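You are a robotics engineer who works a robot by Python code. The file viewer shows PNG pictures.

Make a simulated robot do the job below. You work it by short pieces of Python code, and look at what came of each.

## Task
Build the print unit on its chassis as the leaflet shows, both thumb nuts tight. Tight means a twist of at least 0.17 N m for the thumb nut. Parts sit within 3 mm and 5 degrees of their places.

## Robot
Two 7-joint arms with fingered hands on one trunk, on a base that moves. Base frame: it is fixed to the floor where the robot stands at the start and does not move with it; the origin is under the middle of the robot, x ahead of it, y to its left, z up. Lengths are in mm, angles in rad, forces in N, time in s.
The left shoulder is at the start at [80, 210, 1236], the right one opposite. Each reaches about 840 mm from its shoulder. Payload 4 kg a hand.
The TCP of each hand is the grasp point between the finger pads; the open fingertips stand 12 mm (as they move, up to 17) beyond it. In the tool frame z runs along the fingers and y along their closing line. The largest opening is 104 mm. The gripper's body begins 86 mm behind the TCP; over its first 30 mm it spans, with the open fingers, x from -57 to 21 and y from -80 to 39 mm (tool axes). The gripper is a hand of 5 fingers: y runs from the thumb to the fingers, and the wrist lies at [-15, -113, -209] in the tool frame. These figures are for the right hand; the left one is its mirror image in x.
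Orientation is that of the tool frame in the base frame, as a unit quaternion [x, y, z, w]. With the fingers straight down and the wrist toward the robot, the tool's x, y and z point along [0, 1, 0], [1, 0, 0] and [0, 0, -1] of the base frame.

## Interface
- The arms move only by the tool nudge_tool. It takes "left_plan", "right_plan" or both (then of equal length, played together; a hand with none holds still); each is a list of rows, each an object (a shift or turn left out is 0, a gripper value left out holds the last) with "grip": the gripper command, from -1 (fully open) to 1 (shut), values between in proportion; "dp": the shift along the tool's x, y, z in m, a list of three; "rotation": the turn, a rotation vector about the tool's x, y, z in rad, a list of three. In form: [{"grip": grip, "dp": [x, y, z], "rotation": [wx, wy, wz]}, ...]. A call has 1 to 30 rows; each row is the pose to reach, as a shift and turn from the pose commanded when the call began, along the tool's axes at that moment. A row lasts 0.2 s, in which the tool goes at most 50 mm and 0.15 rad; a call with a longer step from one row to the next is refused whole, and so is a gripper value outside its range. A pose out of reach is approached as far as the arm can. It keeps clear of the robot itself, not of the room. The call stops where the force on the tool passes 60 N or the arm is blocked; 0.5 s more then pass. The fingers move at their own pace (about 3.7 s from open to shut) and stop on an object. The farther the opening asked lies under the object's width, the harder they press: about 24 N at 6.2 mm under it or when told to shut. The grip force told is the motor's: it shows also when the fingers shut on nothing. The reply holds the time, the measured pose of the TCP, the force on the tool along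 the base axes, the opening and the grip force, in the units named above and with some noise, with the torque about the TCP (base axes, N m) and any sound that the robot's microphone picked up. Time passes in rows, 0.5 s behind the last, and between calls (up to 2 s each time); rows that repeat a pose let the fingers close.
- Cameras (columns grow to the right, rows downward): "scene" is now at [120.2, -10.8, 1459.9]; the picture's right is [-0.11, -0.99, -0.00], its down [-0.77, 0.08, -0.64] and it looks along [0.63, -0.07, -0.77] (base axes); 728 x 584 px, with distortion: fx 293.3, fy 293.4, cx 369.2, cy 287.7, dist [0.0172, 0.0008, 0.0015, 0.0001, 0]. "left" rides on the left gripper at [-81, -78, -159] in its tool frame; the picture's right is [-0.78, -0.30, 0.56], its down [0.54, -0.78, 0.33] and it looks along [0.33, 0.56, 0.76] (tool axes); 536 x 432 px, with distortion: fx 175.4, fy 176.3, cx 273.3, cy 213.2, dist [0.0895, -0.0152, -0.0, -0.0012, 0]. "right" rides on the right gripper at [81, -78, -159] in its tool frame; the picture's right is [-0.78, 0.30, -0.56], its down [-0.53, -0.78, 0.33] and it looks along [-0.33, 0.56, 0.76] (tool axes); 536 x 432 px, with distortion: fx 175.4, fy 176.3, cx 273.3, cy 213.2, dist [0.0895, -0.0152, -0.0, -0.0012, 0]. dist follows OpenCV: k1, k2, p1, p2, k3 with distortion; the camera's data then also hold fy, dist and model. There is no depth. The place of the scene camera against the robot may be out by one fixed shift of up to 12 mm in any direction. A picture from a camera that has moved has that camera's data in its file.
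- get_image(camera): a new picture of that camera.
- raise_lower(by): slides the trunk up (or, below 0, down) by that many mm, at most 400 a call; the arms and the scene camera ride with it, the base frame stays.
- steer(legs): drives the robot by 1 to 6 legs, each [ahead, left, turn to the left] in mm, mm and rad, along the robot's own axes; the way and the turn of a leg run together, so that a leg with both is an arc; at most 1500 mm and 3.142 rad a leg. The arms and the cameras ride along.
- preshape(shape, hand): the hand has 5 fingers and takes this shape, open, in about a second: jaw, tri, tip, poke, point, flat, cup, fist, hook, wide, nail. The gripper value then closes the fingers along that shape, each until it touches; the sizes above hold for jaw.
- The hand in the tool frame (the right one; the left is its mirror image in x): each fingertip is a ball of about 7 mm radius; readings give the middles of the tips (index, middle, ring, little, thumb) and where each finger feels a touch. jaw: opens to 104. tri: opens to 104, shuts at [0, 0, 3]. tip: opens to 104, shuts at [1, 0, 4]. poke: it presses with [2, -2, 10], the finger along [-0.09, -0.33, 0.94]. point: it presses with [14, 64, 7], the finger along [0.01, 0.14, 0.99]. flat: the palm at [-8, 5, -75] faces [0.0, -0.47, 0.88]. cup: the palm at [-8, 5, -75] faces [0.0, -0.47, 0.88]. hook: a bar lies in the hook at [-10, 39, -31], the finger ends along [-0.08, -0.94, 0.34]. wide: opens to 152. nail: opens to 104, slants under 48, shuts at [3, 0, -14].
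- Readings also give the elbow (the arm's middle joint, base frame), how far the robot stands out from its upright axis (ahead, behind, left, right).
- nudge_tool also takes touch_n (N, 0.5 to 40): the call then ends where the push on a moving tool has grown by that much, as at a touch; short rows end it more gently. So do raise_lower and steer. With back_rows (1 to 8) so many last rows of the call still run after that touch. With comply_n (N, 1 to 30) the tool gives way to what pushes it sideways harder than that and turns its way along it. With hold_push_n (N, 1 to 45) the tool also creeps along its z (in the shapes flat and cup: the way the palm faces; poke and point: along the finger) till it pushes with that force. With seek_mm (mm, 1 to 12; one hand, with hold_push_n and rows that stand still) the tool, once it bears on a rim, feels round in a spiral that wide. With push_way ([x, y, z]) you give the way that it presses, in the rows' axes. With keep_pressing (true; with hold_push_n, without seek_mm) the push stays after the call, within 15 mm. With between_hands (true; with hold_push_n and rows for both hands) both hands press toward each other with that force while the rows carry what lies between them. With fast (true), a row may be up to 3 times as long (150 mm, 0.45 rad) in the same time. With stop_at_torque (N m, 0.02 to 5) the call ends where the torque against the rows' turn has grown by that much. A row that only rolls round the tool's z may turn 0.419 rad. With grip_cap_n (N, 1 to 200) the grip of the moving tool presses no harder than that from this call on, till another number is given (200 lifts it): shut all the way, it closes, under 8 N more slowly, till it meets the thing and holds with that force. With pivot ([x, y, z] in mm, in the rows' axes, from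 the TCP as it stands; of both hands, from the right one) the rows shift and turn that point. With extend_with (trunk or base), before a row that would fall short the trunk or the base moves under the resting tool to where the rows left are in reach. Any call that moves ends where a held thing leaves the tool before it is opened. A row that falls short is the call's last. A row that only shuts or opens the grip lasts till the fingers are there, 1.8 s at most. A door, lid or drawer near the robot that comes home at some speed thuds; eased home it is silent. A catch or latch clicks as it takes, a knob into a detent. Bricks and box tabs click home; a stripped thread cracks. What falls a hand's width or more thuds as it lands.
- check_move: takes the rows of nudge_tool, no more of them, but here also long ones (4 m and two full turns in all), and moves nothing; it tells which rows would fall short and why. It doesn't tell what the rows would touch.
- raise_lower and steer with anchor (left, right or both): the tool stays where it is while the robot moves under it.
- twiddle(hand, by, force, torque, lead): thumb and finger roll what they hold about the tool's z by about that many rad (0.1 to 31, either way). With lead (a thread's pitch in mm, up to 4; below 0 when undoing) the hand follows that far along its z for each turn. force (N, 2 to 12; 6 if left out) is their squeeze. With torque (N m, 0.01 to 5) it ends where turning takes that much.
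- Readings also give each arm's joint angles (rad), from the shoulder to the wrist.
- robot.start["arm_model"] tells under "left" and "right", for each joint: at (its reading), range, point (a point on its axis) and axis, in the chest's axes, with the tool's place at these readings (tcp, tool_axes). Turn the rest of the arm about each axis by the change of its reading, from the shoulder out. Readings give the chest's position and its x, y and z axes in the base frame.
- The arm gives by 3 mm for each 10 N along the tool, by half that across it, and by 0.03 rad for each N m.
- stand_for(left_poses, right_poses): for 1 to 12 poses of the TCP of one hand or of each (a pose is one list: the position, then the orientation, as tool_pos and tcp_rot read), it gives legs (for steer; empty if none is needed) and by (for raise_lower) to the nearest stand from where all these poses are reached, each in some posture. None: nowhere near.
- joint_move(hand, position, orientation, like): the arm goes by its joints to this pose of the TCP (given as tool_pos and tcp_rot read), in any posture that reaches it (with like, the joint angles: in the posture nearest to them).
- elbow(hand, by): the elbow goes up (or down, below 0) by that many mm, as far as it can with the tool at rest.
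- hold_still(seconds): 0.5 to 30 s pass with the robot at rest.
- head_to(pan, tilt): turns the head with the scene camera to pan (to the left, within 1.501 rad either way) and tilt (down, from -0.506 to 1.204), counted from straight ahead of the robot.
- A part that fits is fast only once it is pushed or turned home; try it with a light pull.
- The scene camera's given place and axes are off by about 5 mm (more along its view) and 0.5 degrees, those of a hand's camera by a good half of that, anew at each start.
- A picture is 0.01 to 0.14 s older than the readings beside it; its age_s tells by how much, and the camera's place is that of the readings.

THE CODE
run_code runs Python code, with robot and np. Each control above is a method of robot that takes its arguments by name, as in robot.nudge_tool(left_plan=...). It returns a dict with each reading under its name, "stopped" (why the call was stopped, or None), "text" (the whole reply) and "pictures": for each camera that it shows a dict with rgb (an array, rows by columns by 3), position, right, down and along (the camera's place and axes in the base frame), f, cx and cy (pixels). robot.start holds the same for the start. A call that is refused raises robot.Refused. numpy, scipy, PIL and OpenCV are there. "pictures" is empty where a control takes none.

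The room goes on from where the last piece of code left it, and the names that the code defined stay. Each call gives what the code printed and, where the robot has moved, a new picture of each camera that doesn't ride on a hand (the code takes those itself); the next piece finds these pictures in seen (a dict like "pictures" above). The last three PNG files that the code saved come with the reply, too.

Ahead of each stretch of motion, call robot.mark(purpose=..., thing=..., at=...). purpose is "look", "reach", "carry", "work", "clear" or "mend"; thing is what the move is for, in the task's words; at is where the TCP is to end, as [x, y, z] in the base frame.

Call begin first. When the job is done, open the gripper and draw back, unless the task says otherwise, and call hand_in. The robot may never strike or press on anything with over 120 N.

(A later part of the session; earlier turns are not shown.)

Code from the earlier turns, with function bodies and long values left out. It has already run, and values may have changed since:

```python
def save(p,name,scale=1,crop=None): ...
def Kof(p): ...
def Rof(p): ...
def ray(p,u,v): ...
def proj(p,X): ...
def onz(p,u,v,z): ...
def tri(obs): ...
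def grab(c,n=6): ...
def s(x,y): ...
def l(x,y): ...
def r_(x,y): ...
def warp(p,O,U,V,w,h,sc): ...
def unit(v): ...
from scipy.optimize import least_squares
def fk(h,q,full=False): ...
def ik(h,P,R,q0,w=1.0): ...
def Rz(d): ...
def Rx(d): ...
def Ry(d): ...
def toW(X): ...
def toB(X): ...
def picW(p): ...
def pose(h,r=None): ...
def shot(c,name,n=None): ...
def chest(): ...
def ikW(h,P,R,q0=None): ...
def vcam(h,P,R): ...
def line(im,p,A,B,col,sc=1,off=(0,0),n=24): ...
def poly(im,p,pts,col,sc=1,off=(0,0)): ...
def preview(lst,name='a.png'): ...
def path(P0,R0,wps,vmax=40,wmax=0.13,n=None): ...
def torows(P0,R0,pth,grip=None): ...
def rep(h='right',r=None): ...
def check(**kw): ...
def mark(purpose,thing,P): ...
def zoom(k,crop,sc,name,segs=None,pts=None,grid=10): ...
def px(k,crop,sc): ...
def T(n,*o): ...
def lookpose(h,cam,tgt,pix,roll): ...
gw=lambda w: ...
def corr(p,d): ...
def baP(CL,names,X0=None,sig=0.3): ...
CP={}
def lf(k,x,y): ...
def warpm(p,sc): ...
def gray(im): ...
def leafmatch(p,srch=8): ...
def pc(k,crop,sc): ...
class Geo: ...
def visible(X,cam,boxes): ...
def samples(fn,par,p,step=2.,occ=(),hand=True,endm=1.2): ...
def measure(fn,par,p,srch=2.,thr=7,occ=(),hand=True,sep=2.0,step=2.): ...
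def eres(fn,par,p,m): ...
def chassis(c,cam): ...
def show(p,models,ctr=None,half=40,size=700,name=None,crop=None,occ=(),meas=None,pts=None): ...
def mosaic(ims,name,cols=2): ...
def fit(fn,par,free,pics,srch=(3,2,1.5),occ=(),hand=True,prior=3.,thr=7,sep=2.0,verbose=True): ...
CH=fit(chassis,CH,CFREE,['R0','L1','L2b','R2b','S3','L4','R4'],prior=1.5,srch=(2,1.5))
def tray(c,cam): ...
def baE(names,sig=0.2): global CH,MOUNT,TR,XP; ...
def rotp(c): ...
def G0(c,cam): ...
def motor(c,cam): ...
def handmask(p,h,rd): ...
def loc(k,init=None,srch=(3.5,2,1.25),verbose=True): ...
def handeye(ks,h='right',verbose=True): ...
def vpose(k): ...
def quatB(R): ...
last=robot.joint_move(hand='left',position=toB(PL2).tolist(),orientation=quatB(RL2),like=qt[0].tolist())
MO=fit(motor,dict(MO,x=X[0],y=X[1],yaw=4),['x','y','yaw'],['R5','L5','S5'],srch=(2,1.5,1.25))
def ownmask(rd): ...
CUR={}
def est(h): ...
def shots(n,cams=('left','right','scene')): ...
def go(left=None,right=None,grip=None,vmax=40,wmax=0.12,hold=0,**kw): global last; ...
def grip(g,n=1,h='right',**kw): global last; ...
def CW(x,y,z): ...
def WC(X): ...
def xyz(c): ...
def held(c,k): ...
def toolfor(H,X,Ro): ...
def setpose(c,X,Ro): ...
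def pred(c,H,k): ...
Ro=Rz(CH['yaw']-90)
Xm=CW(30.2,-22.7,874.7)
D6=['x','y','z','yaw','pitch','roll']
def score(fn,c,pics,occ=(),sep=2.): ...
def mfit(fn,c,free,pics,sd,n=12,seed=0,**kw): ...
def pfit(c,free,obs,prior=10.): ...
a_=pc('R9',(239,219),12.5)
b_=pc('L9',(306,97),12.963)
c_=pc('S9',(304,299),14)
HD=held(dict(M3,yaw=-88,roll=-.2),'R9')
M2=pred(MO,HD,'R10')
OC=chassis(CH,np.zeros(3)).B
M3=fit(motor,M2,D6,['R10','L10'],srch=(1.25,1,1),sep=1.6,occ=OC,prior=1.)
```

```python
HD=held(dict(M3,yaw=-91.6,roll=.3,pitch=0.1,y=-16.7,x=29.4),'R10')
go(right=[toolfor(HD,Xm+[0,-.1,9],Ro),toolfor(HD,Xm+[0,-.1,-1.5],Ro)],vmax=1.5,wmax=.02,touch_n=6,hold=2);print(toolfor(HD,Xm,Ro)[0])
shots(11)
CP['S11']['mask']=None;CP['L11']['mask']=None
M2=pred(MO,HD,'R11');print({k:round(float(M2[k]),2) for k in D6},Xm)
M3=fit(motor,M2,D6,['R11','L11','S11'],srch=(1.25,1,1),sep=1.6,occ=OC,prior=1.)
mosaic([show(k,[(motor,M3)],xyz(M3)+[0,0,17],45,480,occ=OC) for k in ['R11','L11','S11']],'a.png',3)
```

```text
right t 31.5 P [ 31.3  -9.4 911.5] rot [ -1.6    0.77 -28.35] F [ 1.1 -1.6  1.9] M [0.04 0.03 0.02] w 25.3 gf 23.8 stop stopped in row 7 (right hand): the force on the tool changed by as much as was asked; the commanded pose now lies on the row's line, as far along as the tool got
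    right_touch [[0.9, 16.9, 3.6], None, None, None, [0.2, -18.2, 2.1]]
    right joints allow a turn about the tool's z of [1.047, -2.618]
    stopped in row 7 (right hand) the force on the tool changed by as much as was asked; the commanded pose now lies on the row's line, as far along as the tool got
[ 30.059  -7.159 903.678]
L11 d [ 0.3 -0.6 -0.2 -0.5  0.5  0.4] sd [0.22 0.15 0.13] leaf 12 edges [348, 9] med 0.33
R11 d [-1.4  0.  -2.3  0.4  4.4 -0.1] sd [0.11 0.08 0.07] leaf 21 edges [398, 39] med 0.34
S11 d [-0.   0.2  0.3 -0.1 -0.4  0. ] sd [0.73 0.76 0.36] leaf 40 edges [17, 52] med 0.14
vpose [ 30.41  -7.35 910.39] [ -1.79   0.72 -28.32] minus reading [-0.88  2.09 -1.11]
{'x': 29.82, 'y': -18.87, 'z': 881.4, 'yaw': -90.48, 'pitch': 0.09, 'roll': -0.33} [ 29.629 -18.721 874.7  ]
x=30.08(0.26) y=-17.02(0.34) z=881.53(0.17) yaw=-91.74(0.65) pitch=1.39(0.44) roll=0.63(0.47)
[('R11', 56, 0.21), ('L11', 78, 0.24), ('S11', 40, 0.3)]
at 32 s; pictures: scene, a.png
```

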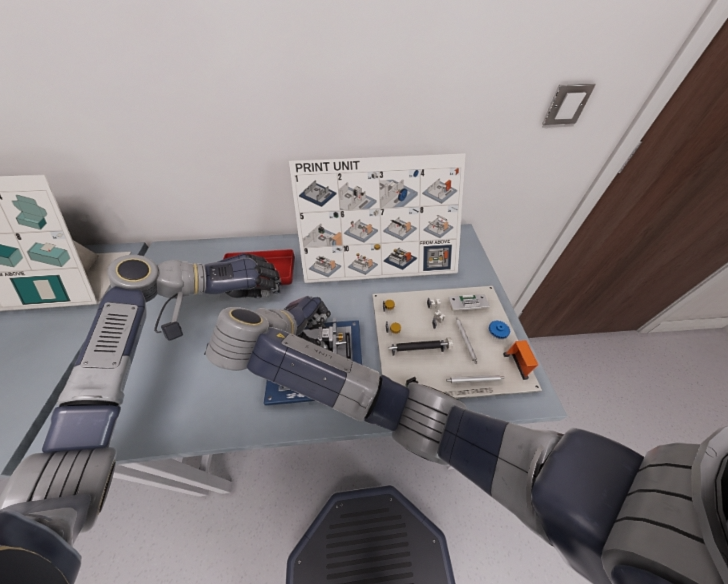

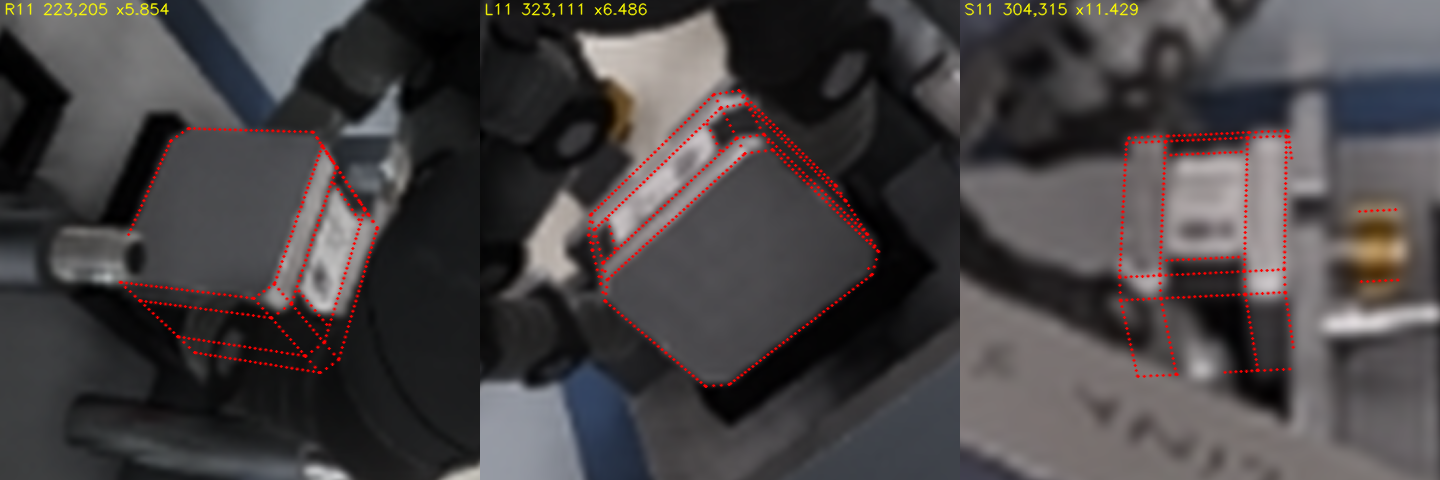

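```python
rep('left')
HD=held(dict(M3,pitch=1.0,roll=.2,yaw=-91.1),'R11')
go(right=[toolfor(HD,Xm+[0,1,8.3],Ro),toolfor(HD,Xm+[0,-.1,8.3],Ro),toolfor(HD,Xm+[0,-.1,-1.5],Ro)],vmax=1.2,wmax=.01,touch_n=6,hold=2);print(toolfor(HD,Xm,Ro)[0])
def look(n,fn,c,H,free=D6,cams='RLS',half=45,dz=15,prior=1.,size=480,sep=1.6):
    shots(n);ks=[x+str(n) for x in cams]
    for k in('S','L'): CP[k+str(n)]['mask']=None
    c2=pred(c,H,'R%s'%n);print('pred',{k:round(float(c2[k]),2) for k in D6})
    c3=fit(fn,c2,free,ks,srch=(1.25,1,1),sep=sep,occ=OC,prior=prior);print('in chassis frame',WC(xyz(c3)).round(2))
    mosaic([show(x+str(n),ms,xyz(c3)+[0,0,dz],half,size,occ=OC) for ms in([(fn,c3)],[]) for x in 'RLS'],'a.png',3)
    return c3
M3=look(12,motor,MO,HD)
```

```text
left t 31.5 P [136.1 100.5 945.4] rot [-85.67 -20.01 -24.43] F [-0.6  0.5 -1. ] M [0.02 0.02 0.02] w 9.1 gf 0.0 stop stopped in row 7 (right hand): the force on the tool changed by as much as was asked; the commanded pose now lies on the row's line, as far along as the tool got
    stopped in row 7 (right hand) the force on the tool changed by as much as was asked; the commanded pose now lies on the row's line, as far along as the tool got
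right t 33.9 P [ 30.9  -9.8 911.6] rot [ -1.19   0.79 -29.13] F [ 0.4 -0.9  1.4] M [ 0.08  0.04 -0.04] w 25.4 gf 24.3 stop stopped in row 9 (right hand): the force on the tool changed by as much as was asked; the commanded pose now lies on the row's line, as far along as the tool got
    right_touch [[0.4, 17.6, 3.9], None, None, None, [1.2, -18.6, 3.0]]
    right joints allow a turn about the tool's z of [1.047, -2.618]
    stopped in row 9 (right hand) the force on the tool changed by as much as was asked; the commanded pose now lies on the row's line, as far along as the tool got
[ 29.971  -8.552 903.391]
L12 d [ 0.1 -0.6 -0.1 -0.4  0.8  0.3] sd [0.22 0.15 0.13] leaf 12 edges [340, 10] med 0.31
R12 d [-2.6  0.6 -1.7 -0.6  2.2  1.2] sd [0.1  0.07 0.07] leaf 21 edges [404, 40] med 0.35
S12 d [-0.1  0.2  0.3 -0.1 -0.3  0.1] sd [0.72 0.76 0.36] leaf 40 edges [17, 52] med 0.14
vpose [ 29.93  -7.9  910.46] [ -1.22   0.68 -29.16] minus reading [-0.96  1.9  -1.14]
pred {'x': 29.57, 'y': -17.99, 'z': 881.73, 'yaw': -90.58, 'pitch': 0.17, 'roll': -0.02}
x=29.81(0.24) y=-16.76(0.32) z=881.44(0.18) yaw=-91.33(0.62) pitch=2.38(0.44) roll=0.88(0.45)
[('R12', 53, 0.2), ('L12', 82, 0.28), ('S12', 42, 0.31)]
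in chassis frame [ 30.36 -20.73 881.44]
at 34 s; pictures: scene, a.png
```

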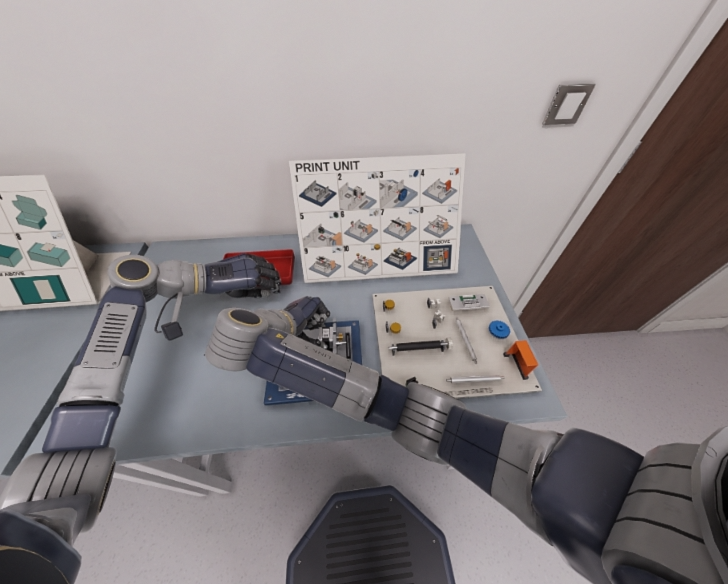

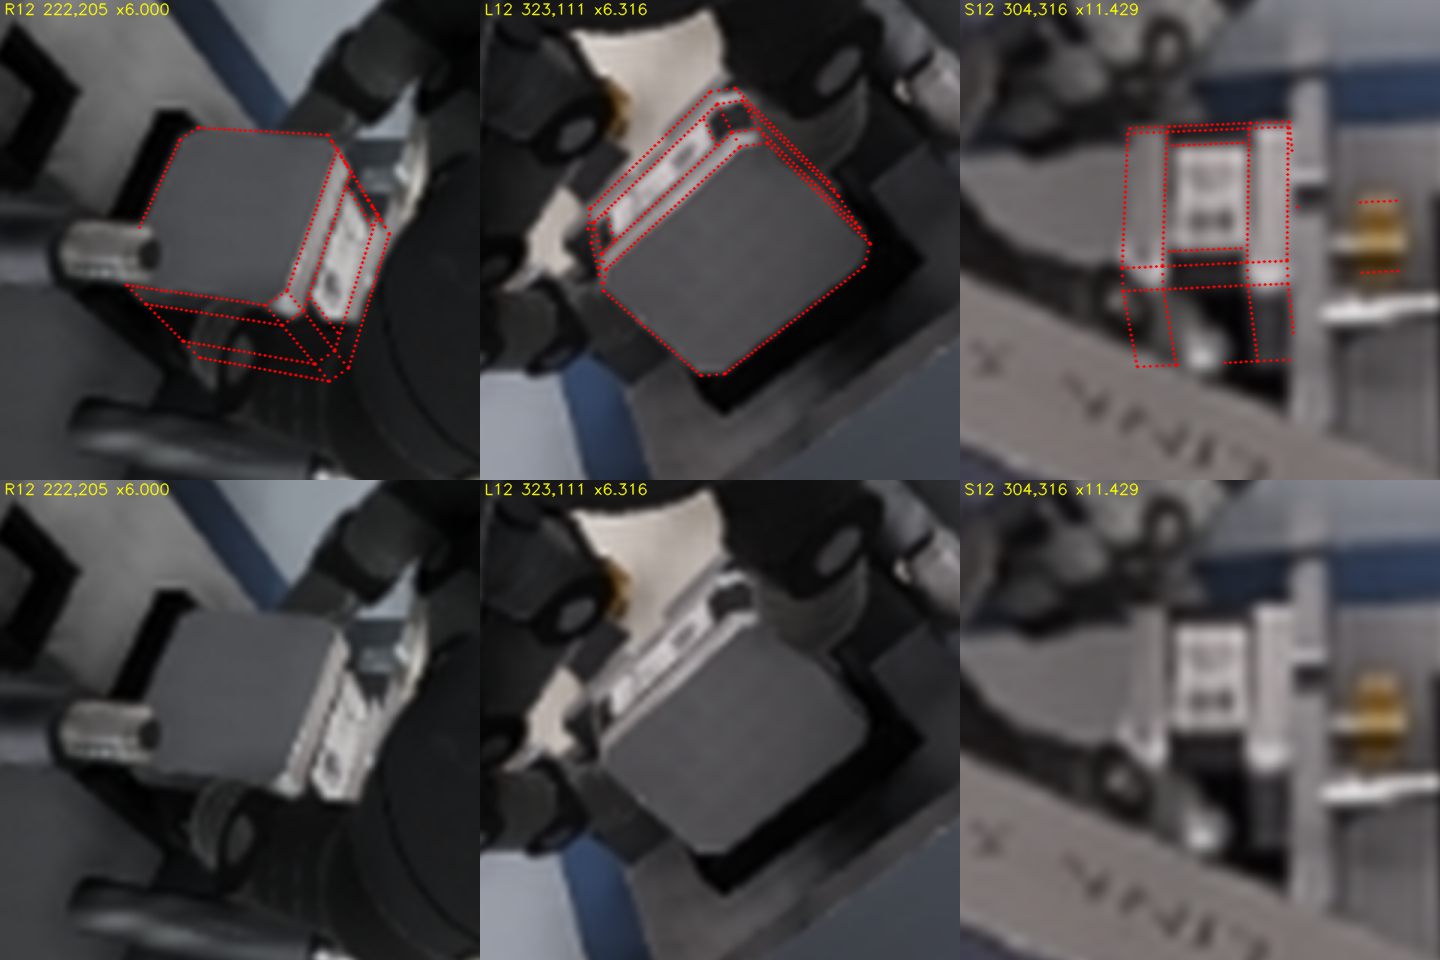

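```python
HD=held(dict(M3,pitch=2.2,roll=.4,yaw=-90.9),'R12')
go(right=[toolfor(HD,Xm+[0,1.5,10],Ro),toolfor(HD,Xm+[0,-1.0,10],Ro)],vmax=1.2,wmax=.02,hold=3);print(toolfor(HD,Xm,Ro)[0])
M3=look(13,motor,MO,HD)
```

```text
right t 35.7 P [ 28.8 -11.4 914. ] rot [ -0.72   0.99 -31.23] F [ 1.2  1.9 -2. ] M [-0.01 -0.    0.07] w 25.5 gf 24.1 stop None
    right_mean force [2.34, 1.51, -2.47]
    right_touch [[0.9, 17.4, 4.6], None, None, None, [0.8, -18.7, 3.2]]
    right joints allow a turn about the tool's z of [1.047, -2.443]
[ 29.905  -8.76  903.352]
L13 d [ 0.1 -0.8 -0.2 -0.5  0.5  0.8] sd [0.22 0.13 0.13] leaf 12 edges [335, 17] med 0.3
R13 d [-1.6  1.  -3.3  1.3  3.5  0.2] sd [0.1  0.07 0.07] leaf 21 edges [410, 37] med 0.34
S13 d [ 0.1  0.2  0.2 -0.1 -0.5 -0. ] sd [0.73 0.76 0.37] leaf 40 edges [17, 51] med 0.14
vpose [ 29.28  -8.73 912.6 ] [ -0.78   0.89 -31.2 ] minus reading [ 0.46  2.7  -1.4 ]
pred {'x': 29.0, 'y': -18.61, 'z': 883.93, 'yaw': -90.63, 'pitch': 0.16, 'roll': 0.02}
x=29.59(0.26) y=-17.00(0.30) z=882.45(0.15) yaw=-91.52(0.61) pitch=3.19(0.37) roll=0.95(0.50)
[('R13', 61, 0.25), ('L13', 82, 0.25), ('S13', 42, 0.27)]
in chassis frame [ 30.15 -20.98 882.45]
at 36 s; pictures: scene, a.png
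```

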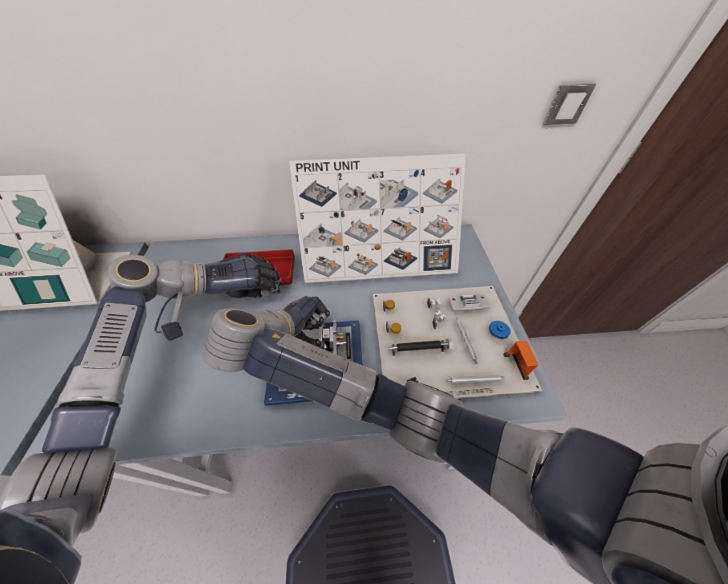

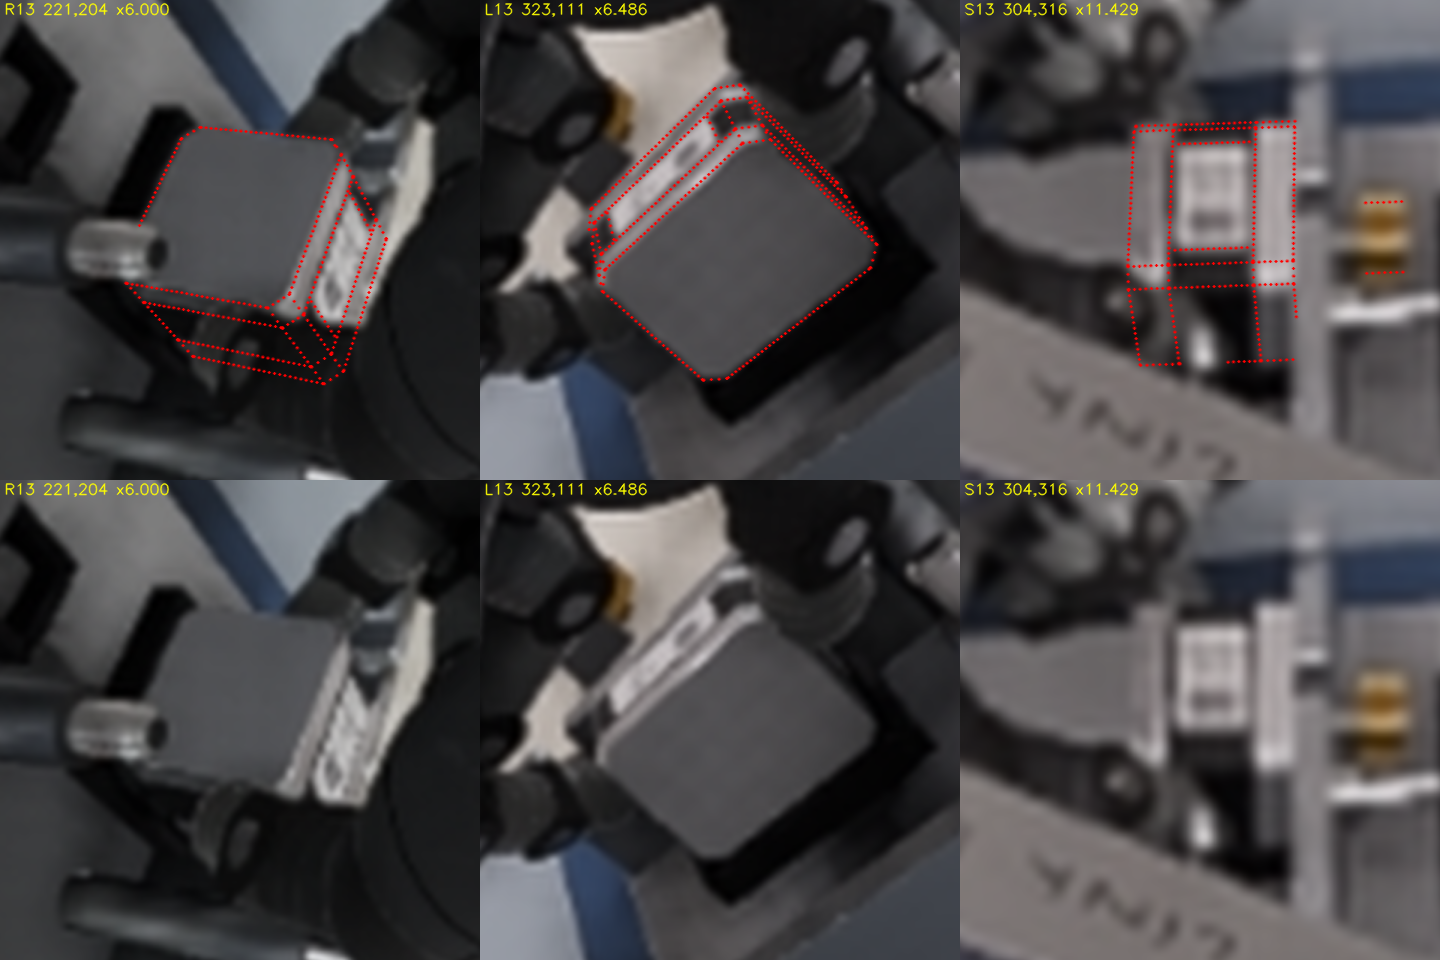

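```python
HD=held(dict(M3,pitch=3.1,roll=.7,yaw=-91.6,x=29.1),'R13')
w=[toolfor(HD,Xm+[0.3,0.6,9.5],Ro),toolfor(HD,Xm+[0.3,0.1,8.8],Ro)];check(right=w)
go(right=w,vmax=1.2,wmax=.02,hold=3);print(w[-1][0],last['right_joint angles'])
M3=look(14,motor,MO,HD)
```

```text
every row is in reach
right fingertips at the last pose, as now bent (base frame): [[725.0, 91.0, 909.0], [714.0, 124.0, 967.0], [709.0, 116.0, 982.0], [705.0, 109.0, 992.0], [684.0, 107.0, 911.0]]
right t 37.4 P [ 31.   -9.1 915. ] rot [  0.37   1.04 -34.46] F [-1.1  2.  -0.8] M [0.05 0.02 0.01] w 25.5 gf 24.2 stop None
    right_mean force [-0.07, 2.2, -1.58]
    right_touch [[1.7, 17.0, 3.9], None, None, None, [0.7, -18.4, 1.6]]
    right joints allow a turn about the tool's z of [1.047, -2.443]
[ 30.336  -8.735 913.157] [-0.637, 0.761, -0.56, 1.164, -0.487, -1.934, 0.689]
L14 d [ 0.2 -0.8 -0.2 -0.4  0.3  0.5] sd [0.22 0.15 0.13] leaf 12 edges [319, 10] med 0.3
R14 d [-2.5  0.5 -3.   0.2  4.   1.6] sd [0.11 0.07 0.08] leaf 19 edges [409, 37] med 0.33
S14 d [-0.   0.3  0.1  0.1 -0.4  0. ] sd [0.72 0.77 0.36] leaf 40 edges [18, 51] med 0.14
vpose [ 30.33  -8.9  913.83] [  0.3    0.93 -34.57] minus reading [-0.63  0.24 -1.17]
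pred {'x': 29.97, 'y': -18.92, 'z': 884.22, 'yaw': -90.73, 'pitch': -0.26, 'roll': 0.15}
x=30.08(0.24) y=-20.20(0.32) z=884.31(0.15) yaw=-91.62(0.58) pitch=-1.39(0.37) roll=0.12(0.44)
[('R14', 59, 0.21), ('L14', 78, 0.23), ('S14', 38, 0.26)]
in chassis frame [ 30.67 -24.18 884.31]
at 37 s; pictures: scene, a.png
```

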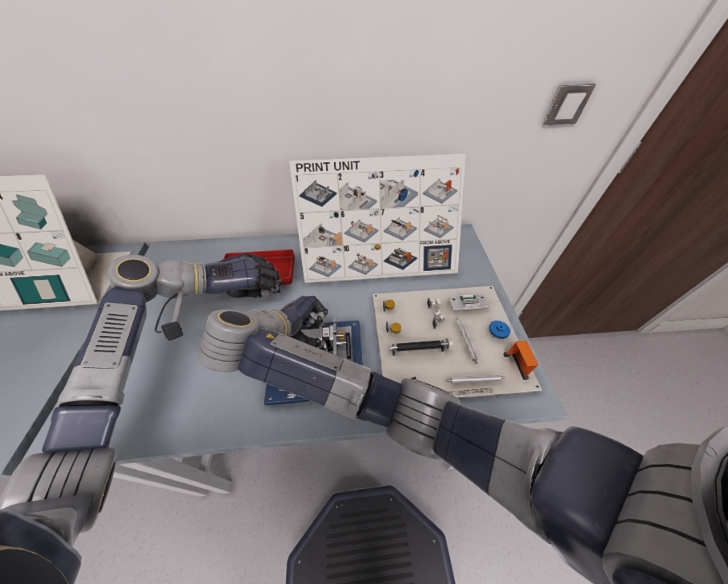

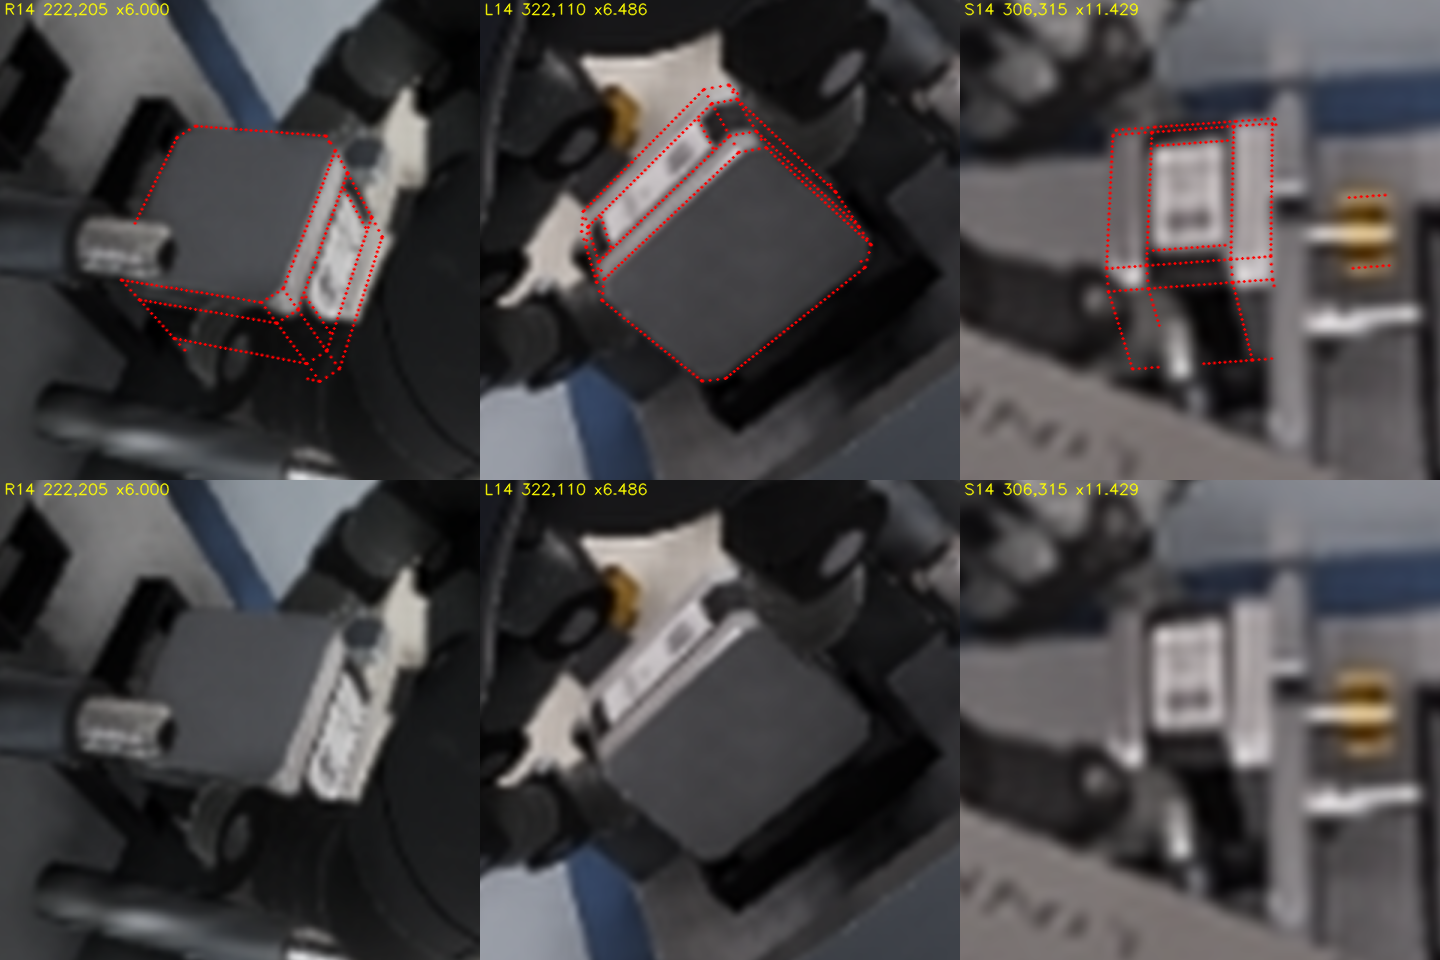

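```python
HD=held(dict(M3,pitch=-.8,roll=.1,yaw=-90.9,x=29.65,y=-19.5),'R14')
go(right=[toolfor(HD,Xm+[0,0,8],Ro),toolfor(HD,Xm+[0,0,-1.5],Ro)],vmax=1.2,wmax=.02,touch_n=6,hold=2);print(toolfor(HD,Xm,Ro)[0])
M3=look(15,motor,MO,HD)
```

```text
right t 40.3 P [ 30.7 -10.2 904.7] rot [  0.67   0.77 -33.57] F [0.5 3.4 0.7] M [0.06 0.   0.04] w 25.5 gf 24.2 stop None
    right_mean force [0.87, 2.57, 0.78]
    right_touch [[-0.6, 17.2, 4.2], None, None, None, [0.0, -17.8, 2.5]]
    right joints allow a turn about the tool's z of [1.047, -2.443]
[ 30.294  -8.528 904.37 ]
L15 d [ 0.3 -0.8 -0.2 -0.3  0.3  0.2] sd [0.23 0.14 0.13] leaf 12 edges [283, 10] med 0.3
R15 d [-1.7  0.3 -1.5  0.8  3.6  0.5] sd [0.09 0.07 0.07] leaf 19 edges [407, 38] med 0.34
S15 d [-0.1  0.2  0.2 -0.  -0.3  0. ] sd [0.72 0.76 0.36] leaf 40 edges [16, 53] med 0.14
vpose [ 30.15  -8.57 903.85] [  0.67   0.61 -33.72] minus reading [-0.57  1.62 -0.85]
pred {'x': 29.58, 'y': -18.74, 'z': 874.17, 'yaw': -90.42, 'pitch': 0.05, 'roll': 0.14}
x=29.67(0.26) y=-19.65(0.43) z=875.14(0.19) yaw=-90.85(0.57) pitch=-1.23(0.36) roll=0.47(0.49)
[('R15', 41, 0.18), ('L15', 72, 0.16), ('S15', 31, 0.23)]
in chassis frame [ 30.25 -23.63 875.14]
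at 40 s; pictures: scene, a.png
```

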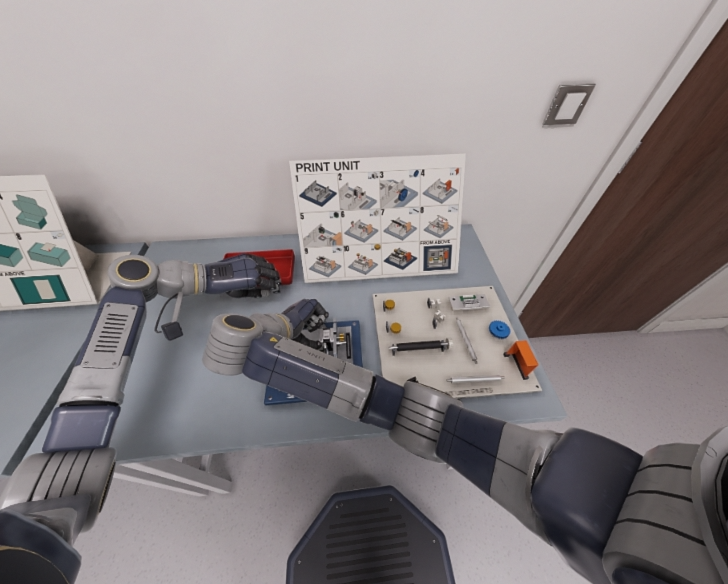

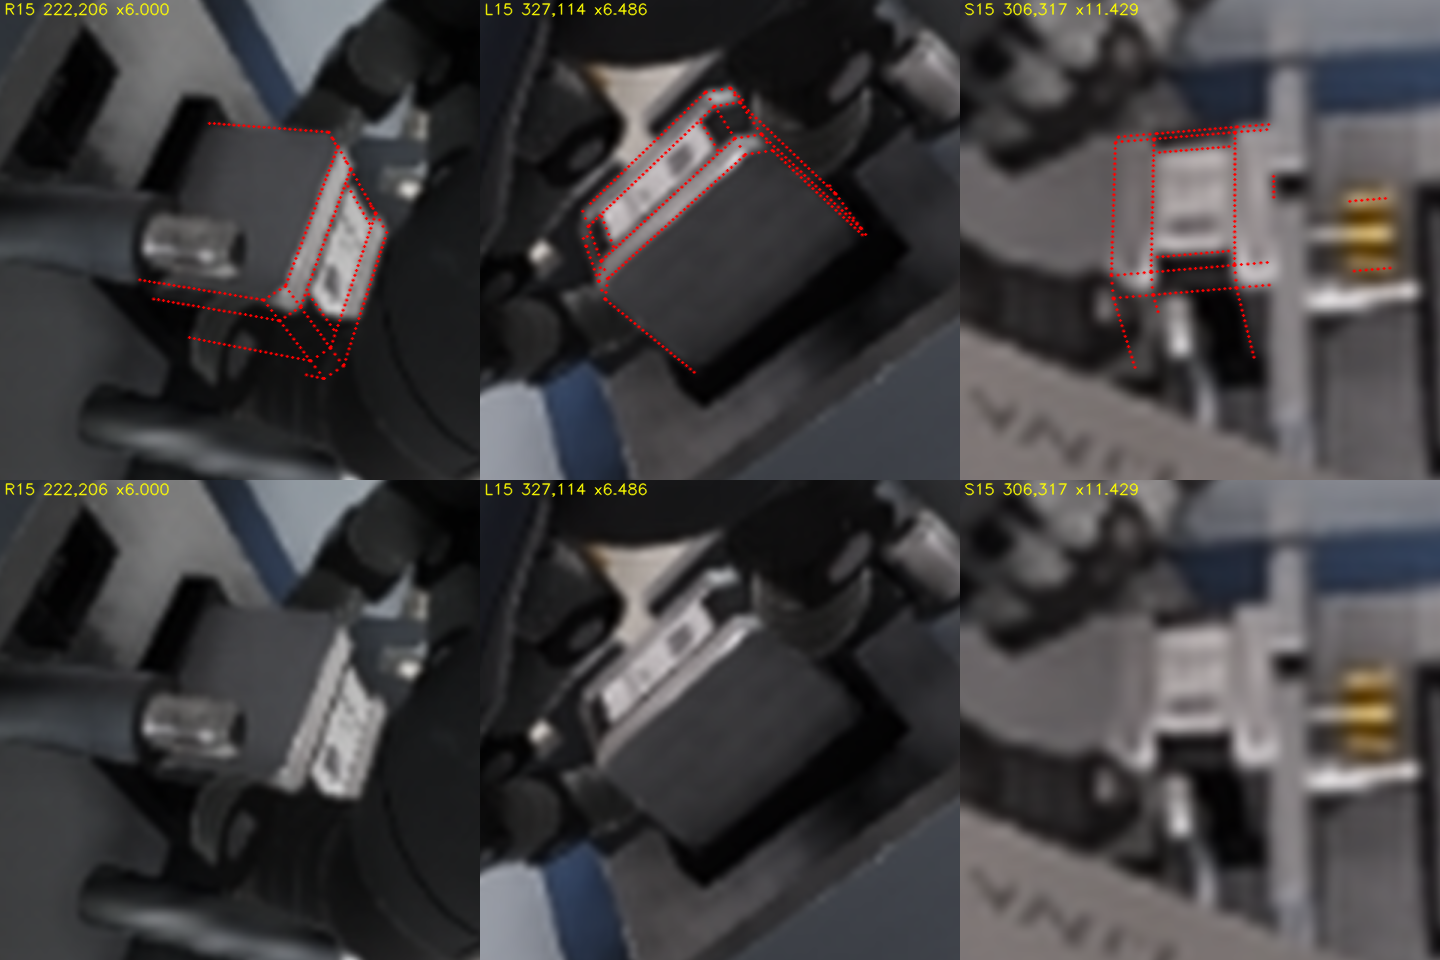

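```python
def rel(ds,h='right',grip=None,**kw):
    global last
    P0,R0=est(h);rows=torows(P0,R0,[(P0+np.array(d,float),R0) for d in ds],grip)
    last=robot.nudge_tool(**{h+'_plan':rows},**kw);rep(h)
    if last['stopped'] is None and 'hold_push_n' not in kw: CUR[h]=(last['clock'],P0+np.array(ds[-1],float),R0)
mark('work','motor',est('right')[0]+[0,0,-1])
rel([[0,.1,-1],[0,.2,-2],[0,.3,-3],[0,.4,-4],[0,.4,-4.5],[0,.4,-4.5],[0,.4,-4.5]],touch_n=15)
M3=look(16,motor,MO,HD)
```

```text
right t 41.9 P [ 31.1 -10.3 903.5] rot [  0.53   0.64 -33.56] F [-0.5  3.6  6.4] M [ 0.02  0.02 -0.04] w 25.4 gf 23.9 stop None
    right_mean force [0.57, 3.13, 6.9]
    right_touch [[0.6, 16.6, 4.1], None, None, None, [-0.4, -17.9, 2.6]]
    right joints allow a turn about the tool's z of [1.047, -2.443]
    heard snap
L16 d [ 0.3 -0.9 -0.1 -0.5  0.1  0.4] sd [0.24 0.15 0.14] leaf 12 edges [293, 9] med 0.26
R16 d [-1.4 -0.2 -2.3 -0.3  3.6  0.6] sd [0.09 0.07 0.07] leaf 18 edges [391, 38] med 0.32
S16 d [ 0.   0.3  0.3  0.  -0.5 -0.1] sd [0.73 0.77 0.36] leaf 40 edges [18, 52] med 0.15
vpose [ 30.27  -7.72 901.92] [  0.51   0.52 -33.69] minus reading [-0.8   2.55 -1.58]
pred {'x': 29.77, 'y': -17.87, 'z': 872.23, 'yaw': -90.5, 'pitch': 0.08, 'roll': 0.31}
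x=29.48(0.27) y=-16.45(0.41) z=872.48(0.15) yaw=-90.39(0.56) pitch=4.06(0.54) roll=0.35(0.52)
[('R16', 41, 0.16), ('L16', 67, 0.19), ('S16', 34, 0.27)]
in chassis frame [ 30.03 -20.43 872.48]
at 42 s; pictures: scene, a.png
```

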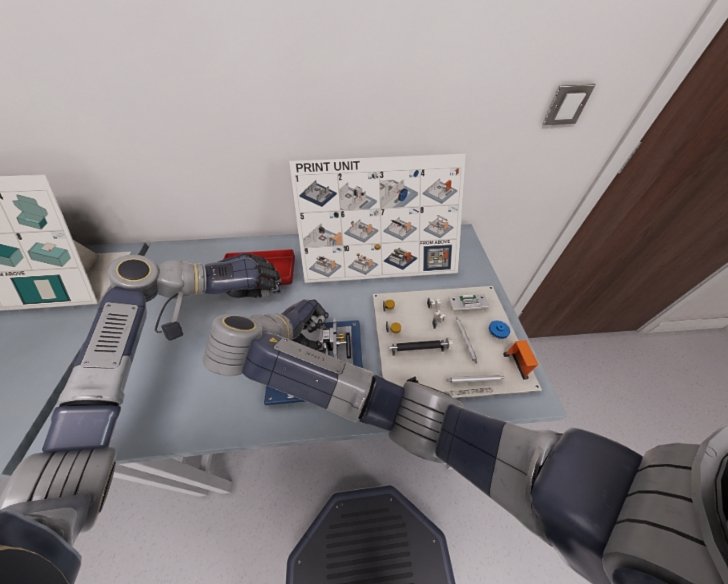

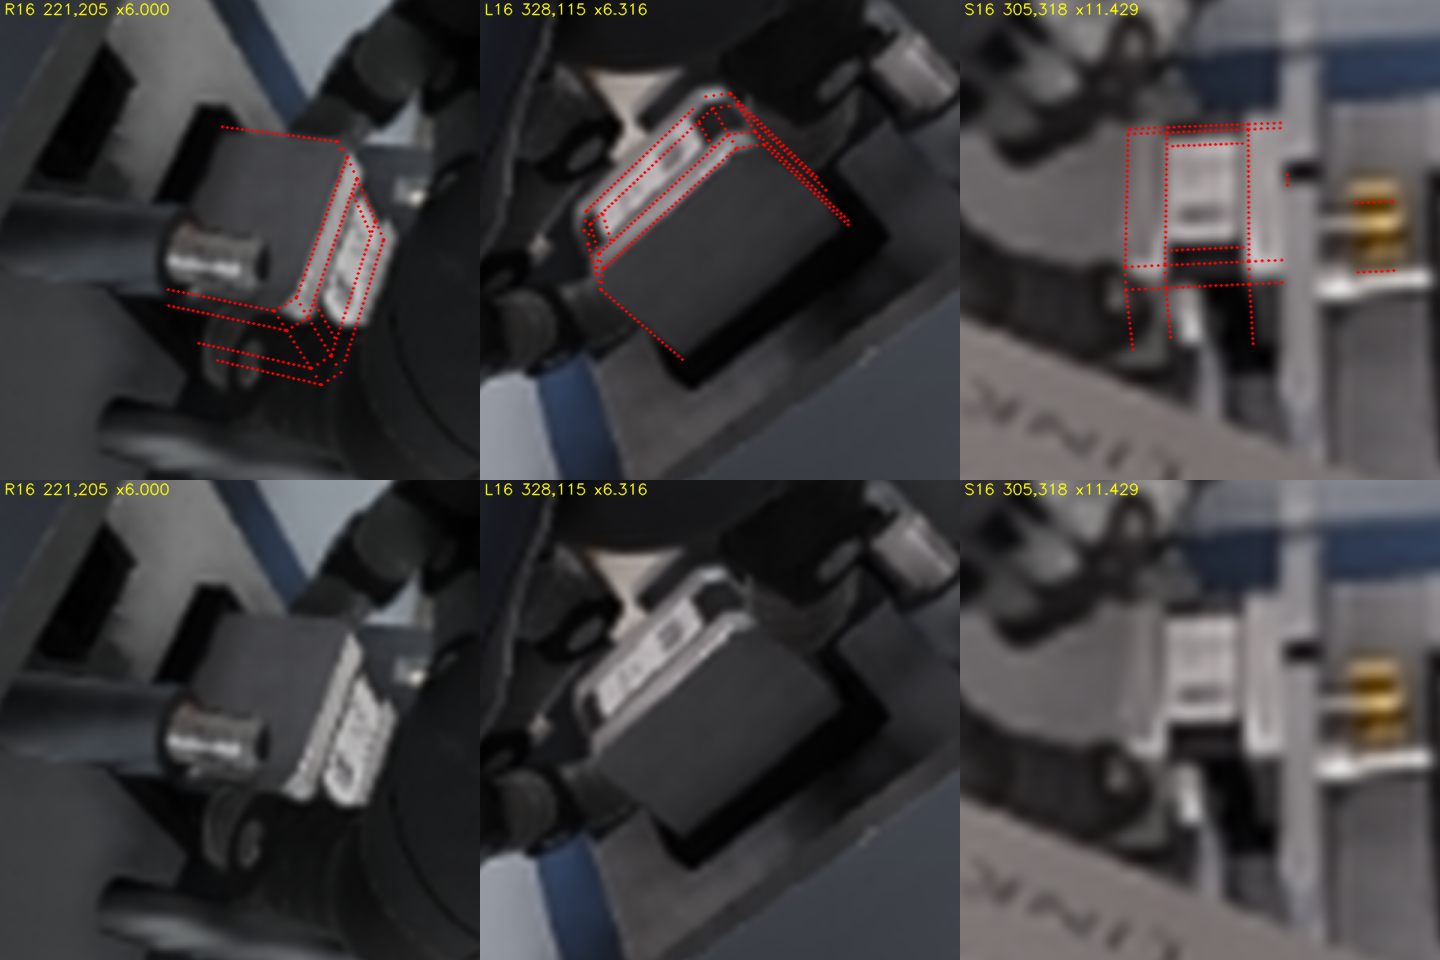

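```python
rel([[0,0,2],[0,0,4],[0,0,6],[0,0,6],[0,0,6],[0,0,6]])
MS=dict(MO,x=Xm[0],y=Xm[1],z=Xm[2],yaw=CH['yaw']-90,pitch=0,roll=0)
shot('left','L17');loc('L17');CP['L17']['mask']=None
fit(motor,MS,['x','z','roll'],['L17'],srch=(1.25,1),sep=1.6,occ=OC)
def gear(c,cam):
    g=G0(c,cam);g.circ((0,0,c['t']),2,c['r'],32);g.circ((0,0,0),2,c['r'],32);g.circ((0,0,c['hh']),2,c['hr'],16);g.circ((0,0,c['hh']),2,c['br'],10);g.cyl((0,0,c['t']),(0,0,c['hh']),c['hr'])
    for a in range(0,90,10):
        r=c['r']*.99/np.sqrt(2);g.B.append((g.R@Rz(a),g.t,np.array([-r,-r,0]),np.array([r,r,c['t']])))
    return g
GE=dict(x=27,y=-414,z=866,yaw=0,t=6,r=22,hh=12,hr=6,br=2.3)
mosaic([show(k,[(gear,GE)],xyz(GE)+[0,0,6],32,480) for k in ['R2b','R1','S3','L4','R9','R0']],'a.png',3)
def axle(c,cam):
    g=Geo(Rz(CH['yaw']),[CH['x'],CH['y'],0],cam);g.cyl((c['x'],c['y1'],c['z']),(c['x'],c['y2'],c['z']),c['r']);g.cyl((c['x'],CH['ro'],c['z']),(c['x'],c['y1'],c['z']),c['R']);g.circ((c['x'],c['y2'],c['z']),1,c['r'],8);g.circ((c['x'],c['y1'],c['z']),1,c['R'],12);return g
AX=dict(x=7.9,z=909.4,y1=-48.5,y2=-64.5,r=2,R=4)
mosaic([show(k,[(axle,AX)],CW(8,-55,909),16,480,occ=OC) for k in ['R2b','R0','L2b','L1','R4','R5']],'b.png',3)
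mosaic([show(k,[],[-55,-432,895],50,480) for k in ['R1','R0','S3','L4','R9','S0']],'c.png',3)
```

```text
right t 43.2 P [ 30.4 -10.6 905.5] rot [  0.95   0.92 -33.73] F [ 0.3  2.9 -4.5] M [ 0.03  0.03 -0.02] w 25.5 gf 24.4 stop None
    right_mean force [1.82, 2.47, -3.97]
    right_touch [[-0.1, 17.2, 3.6], None, None, None, [-0.1, -17.7, 3.9]]
    right joints allow a turn about the tool's z of [1.047, -2.443]
L17 d [ 0.4 -0.8 -0.2 -0.3  0.1  0.1] sd [0.23 0.14 0.13] leaf 12 edges [295, 11] med 0.32
x=29.73(0.28) z=873.98(0.11) roll=0.15(0.62)
[('L17', 71, 0.21)]
at 43 s; pictures: scene, a.png, b.png, c.png
```

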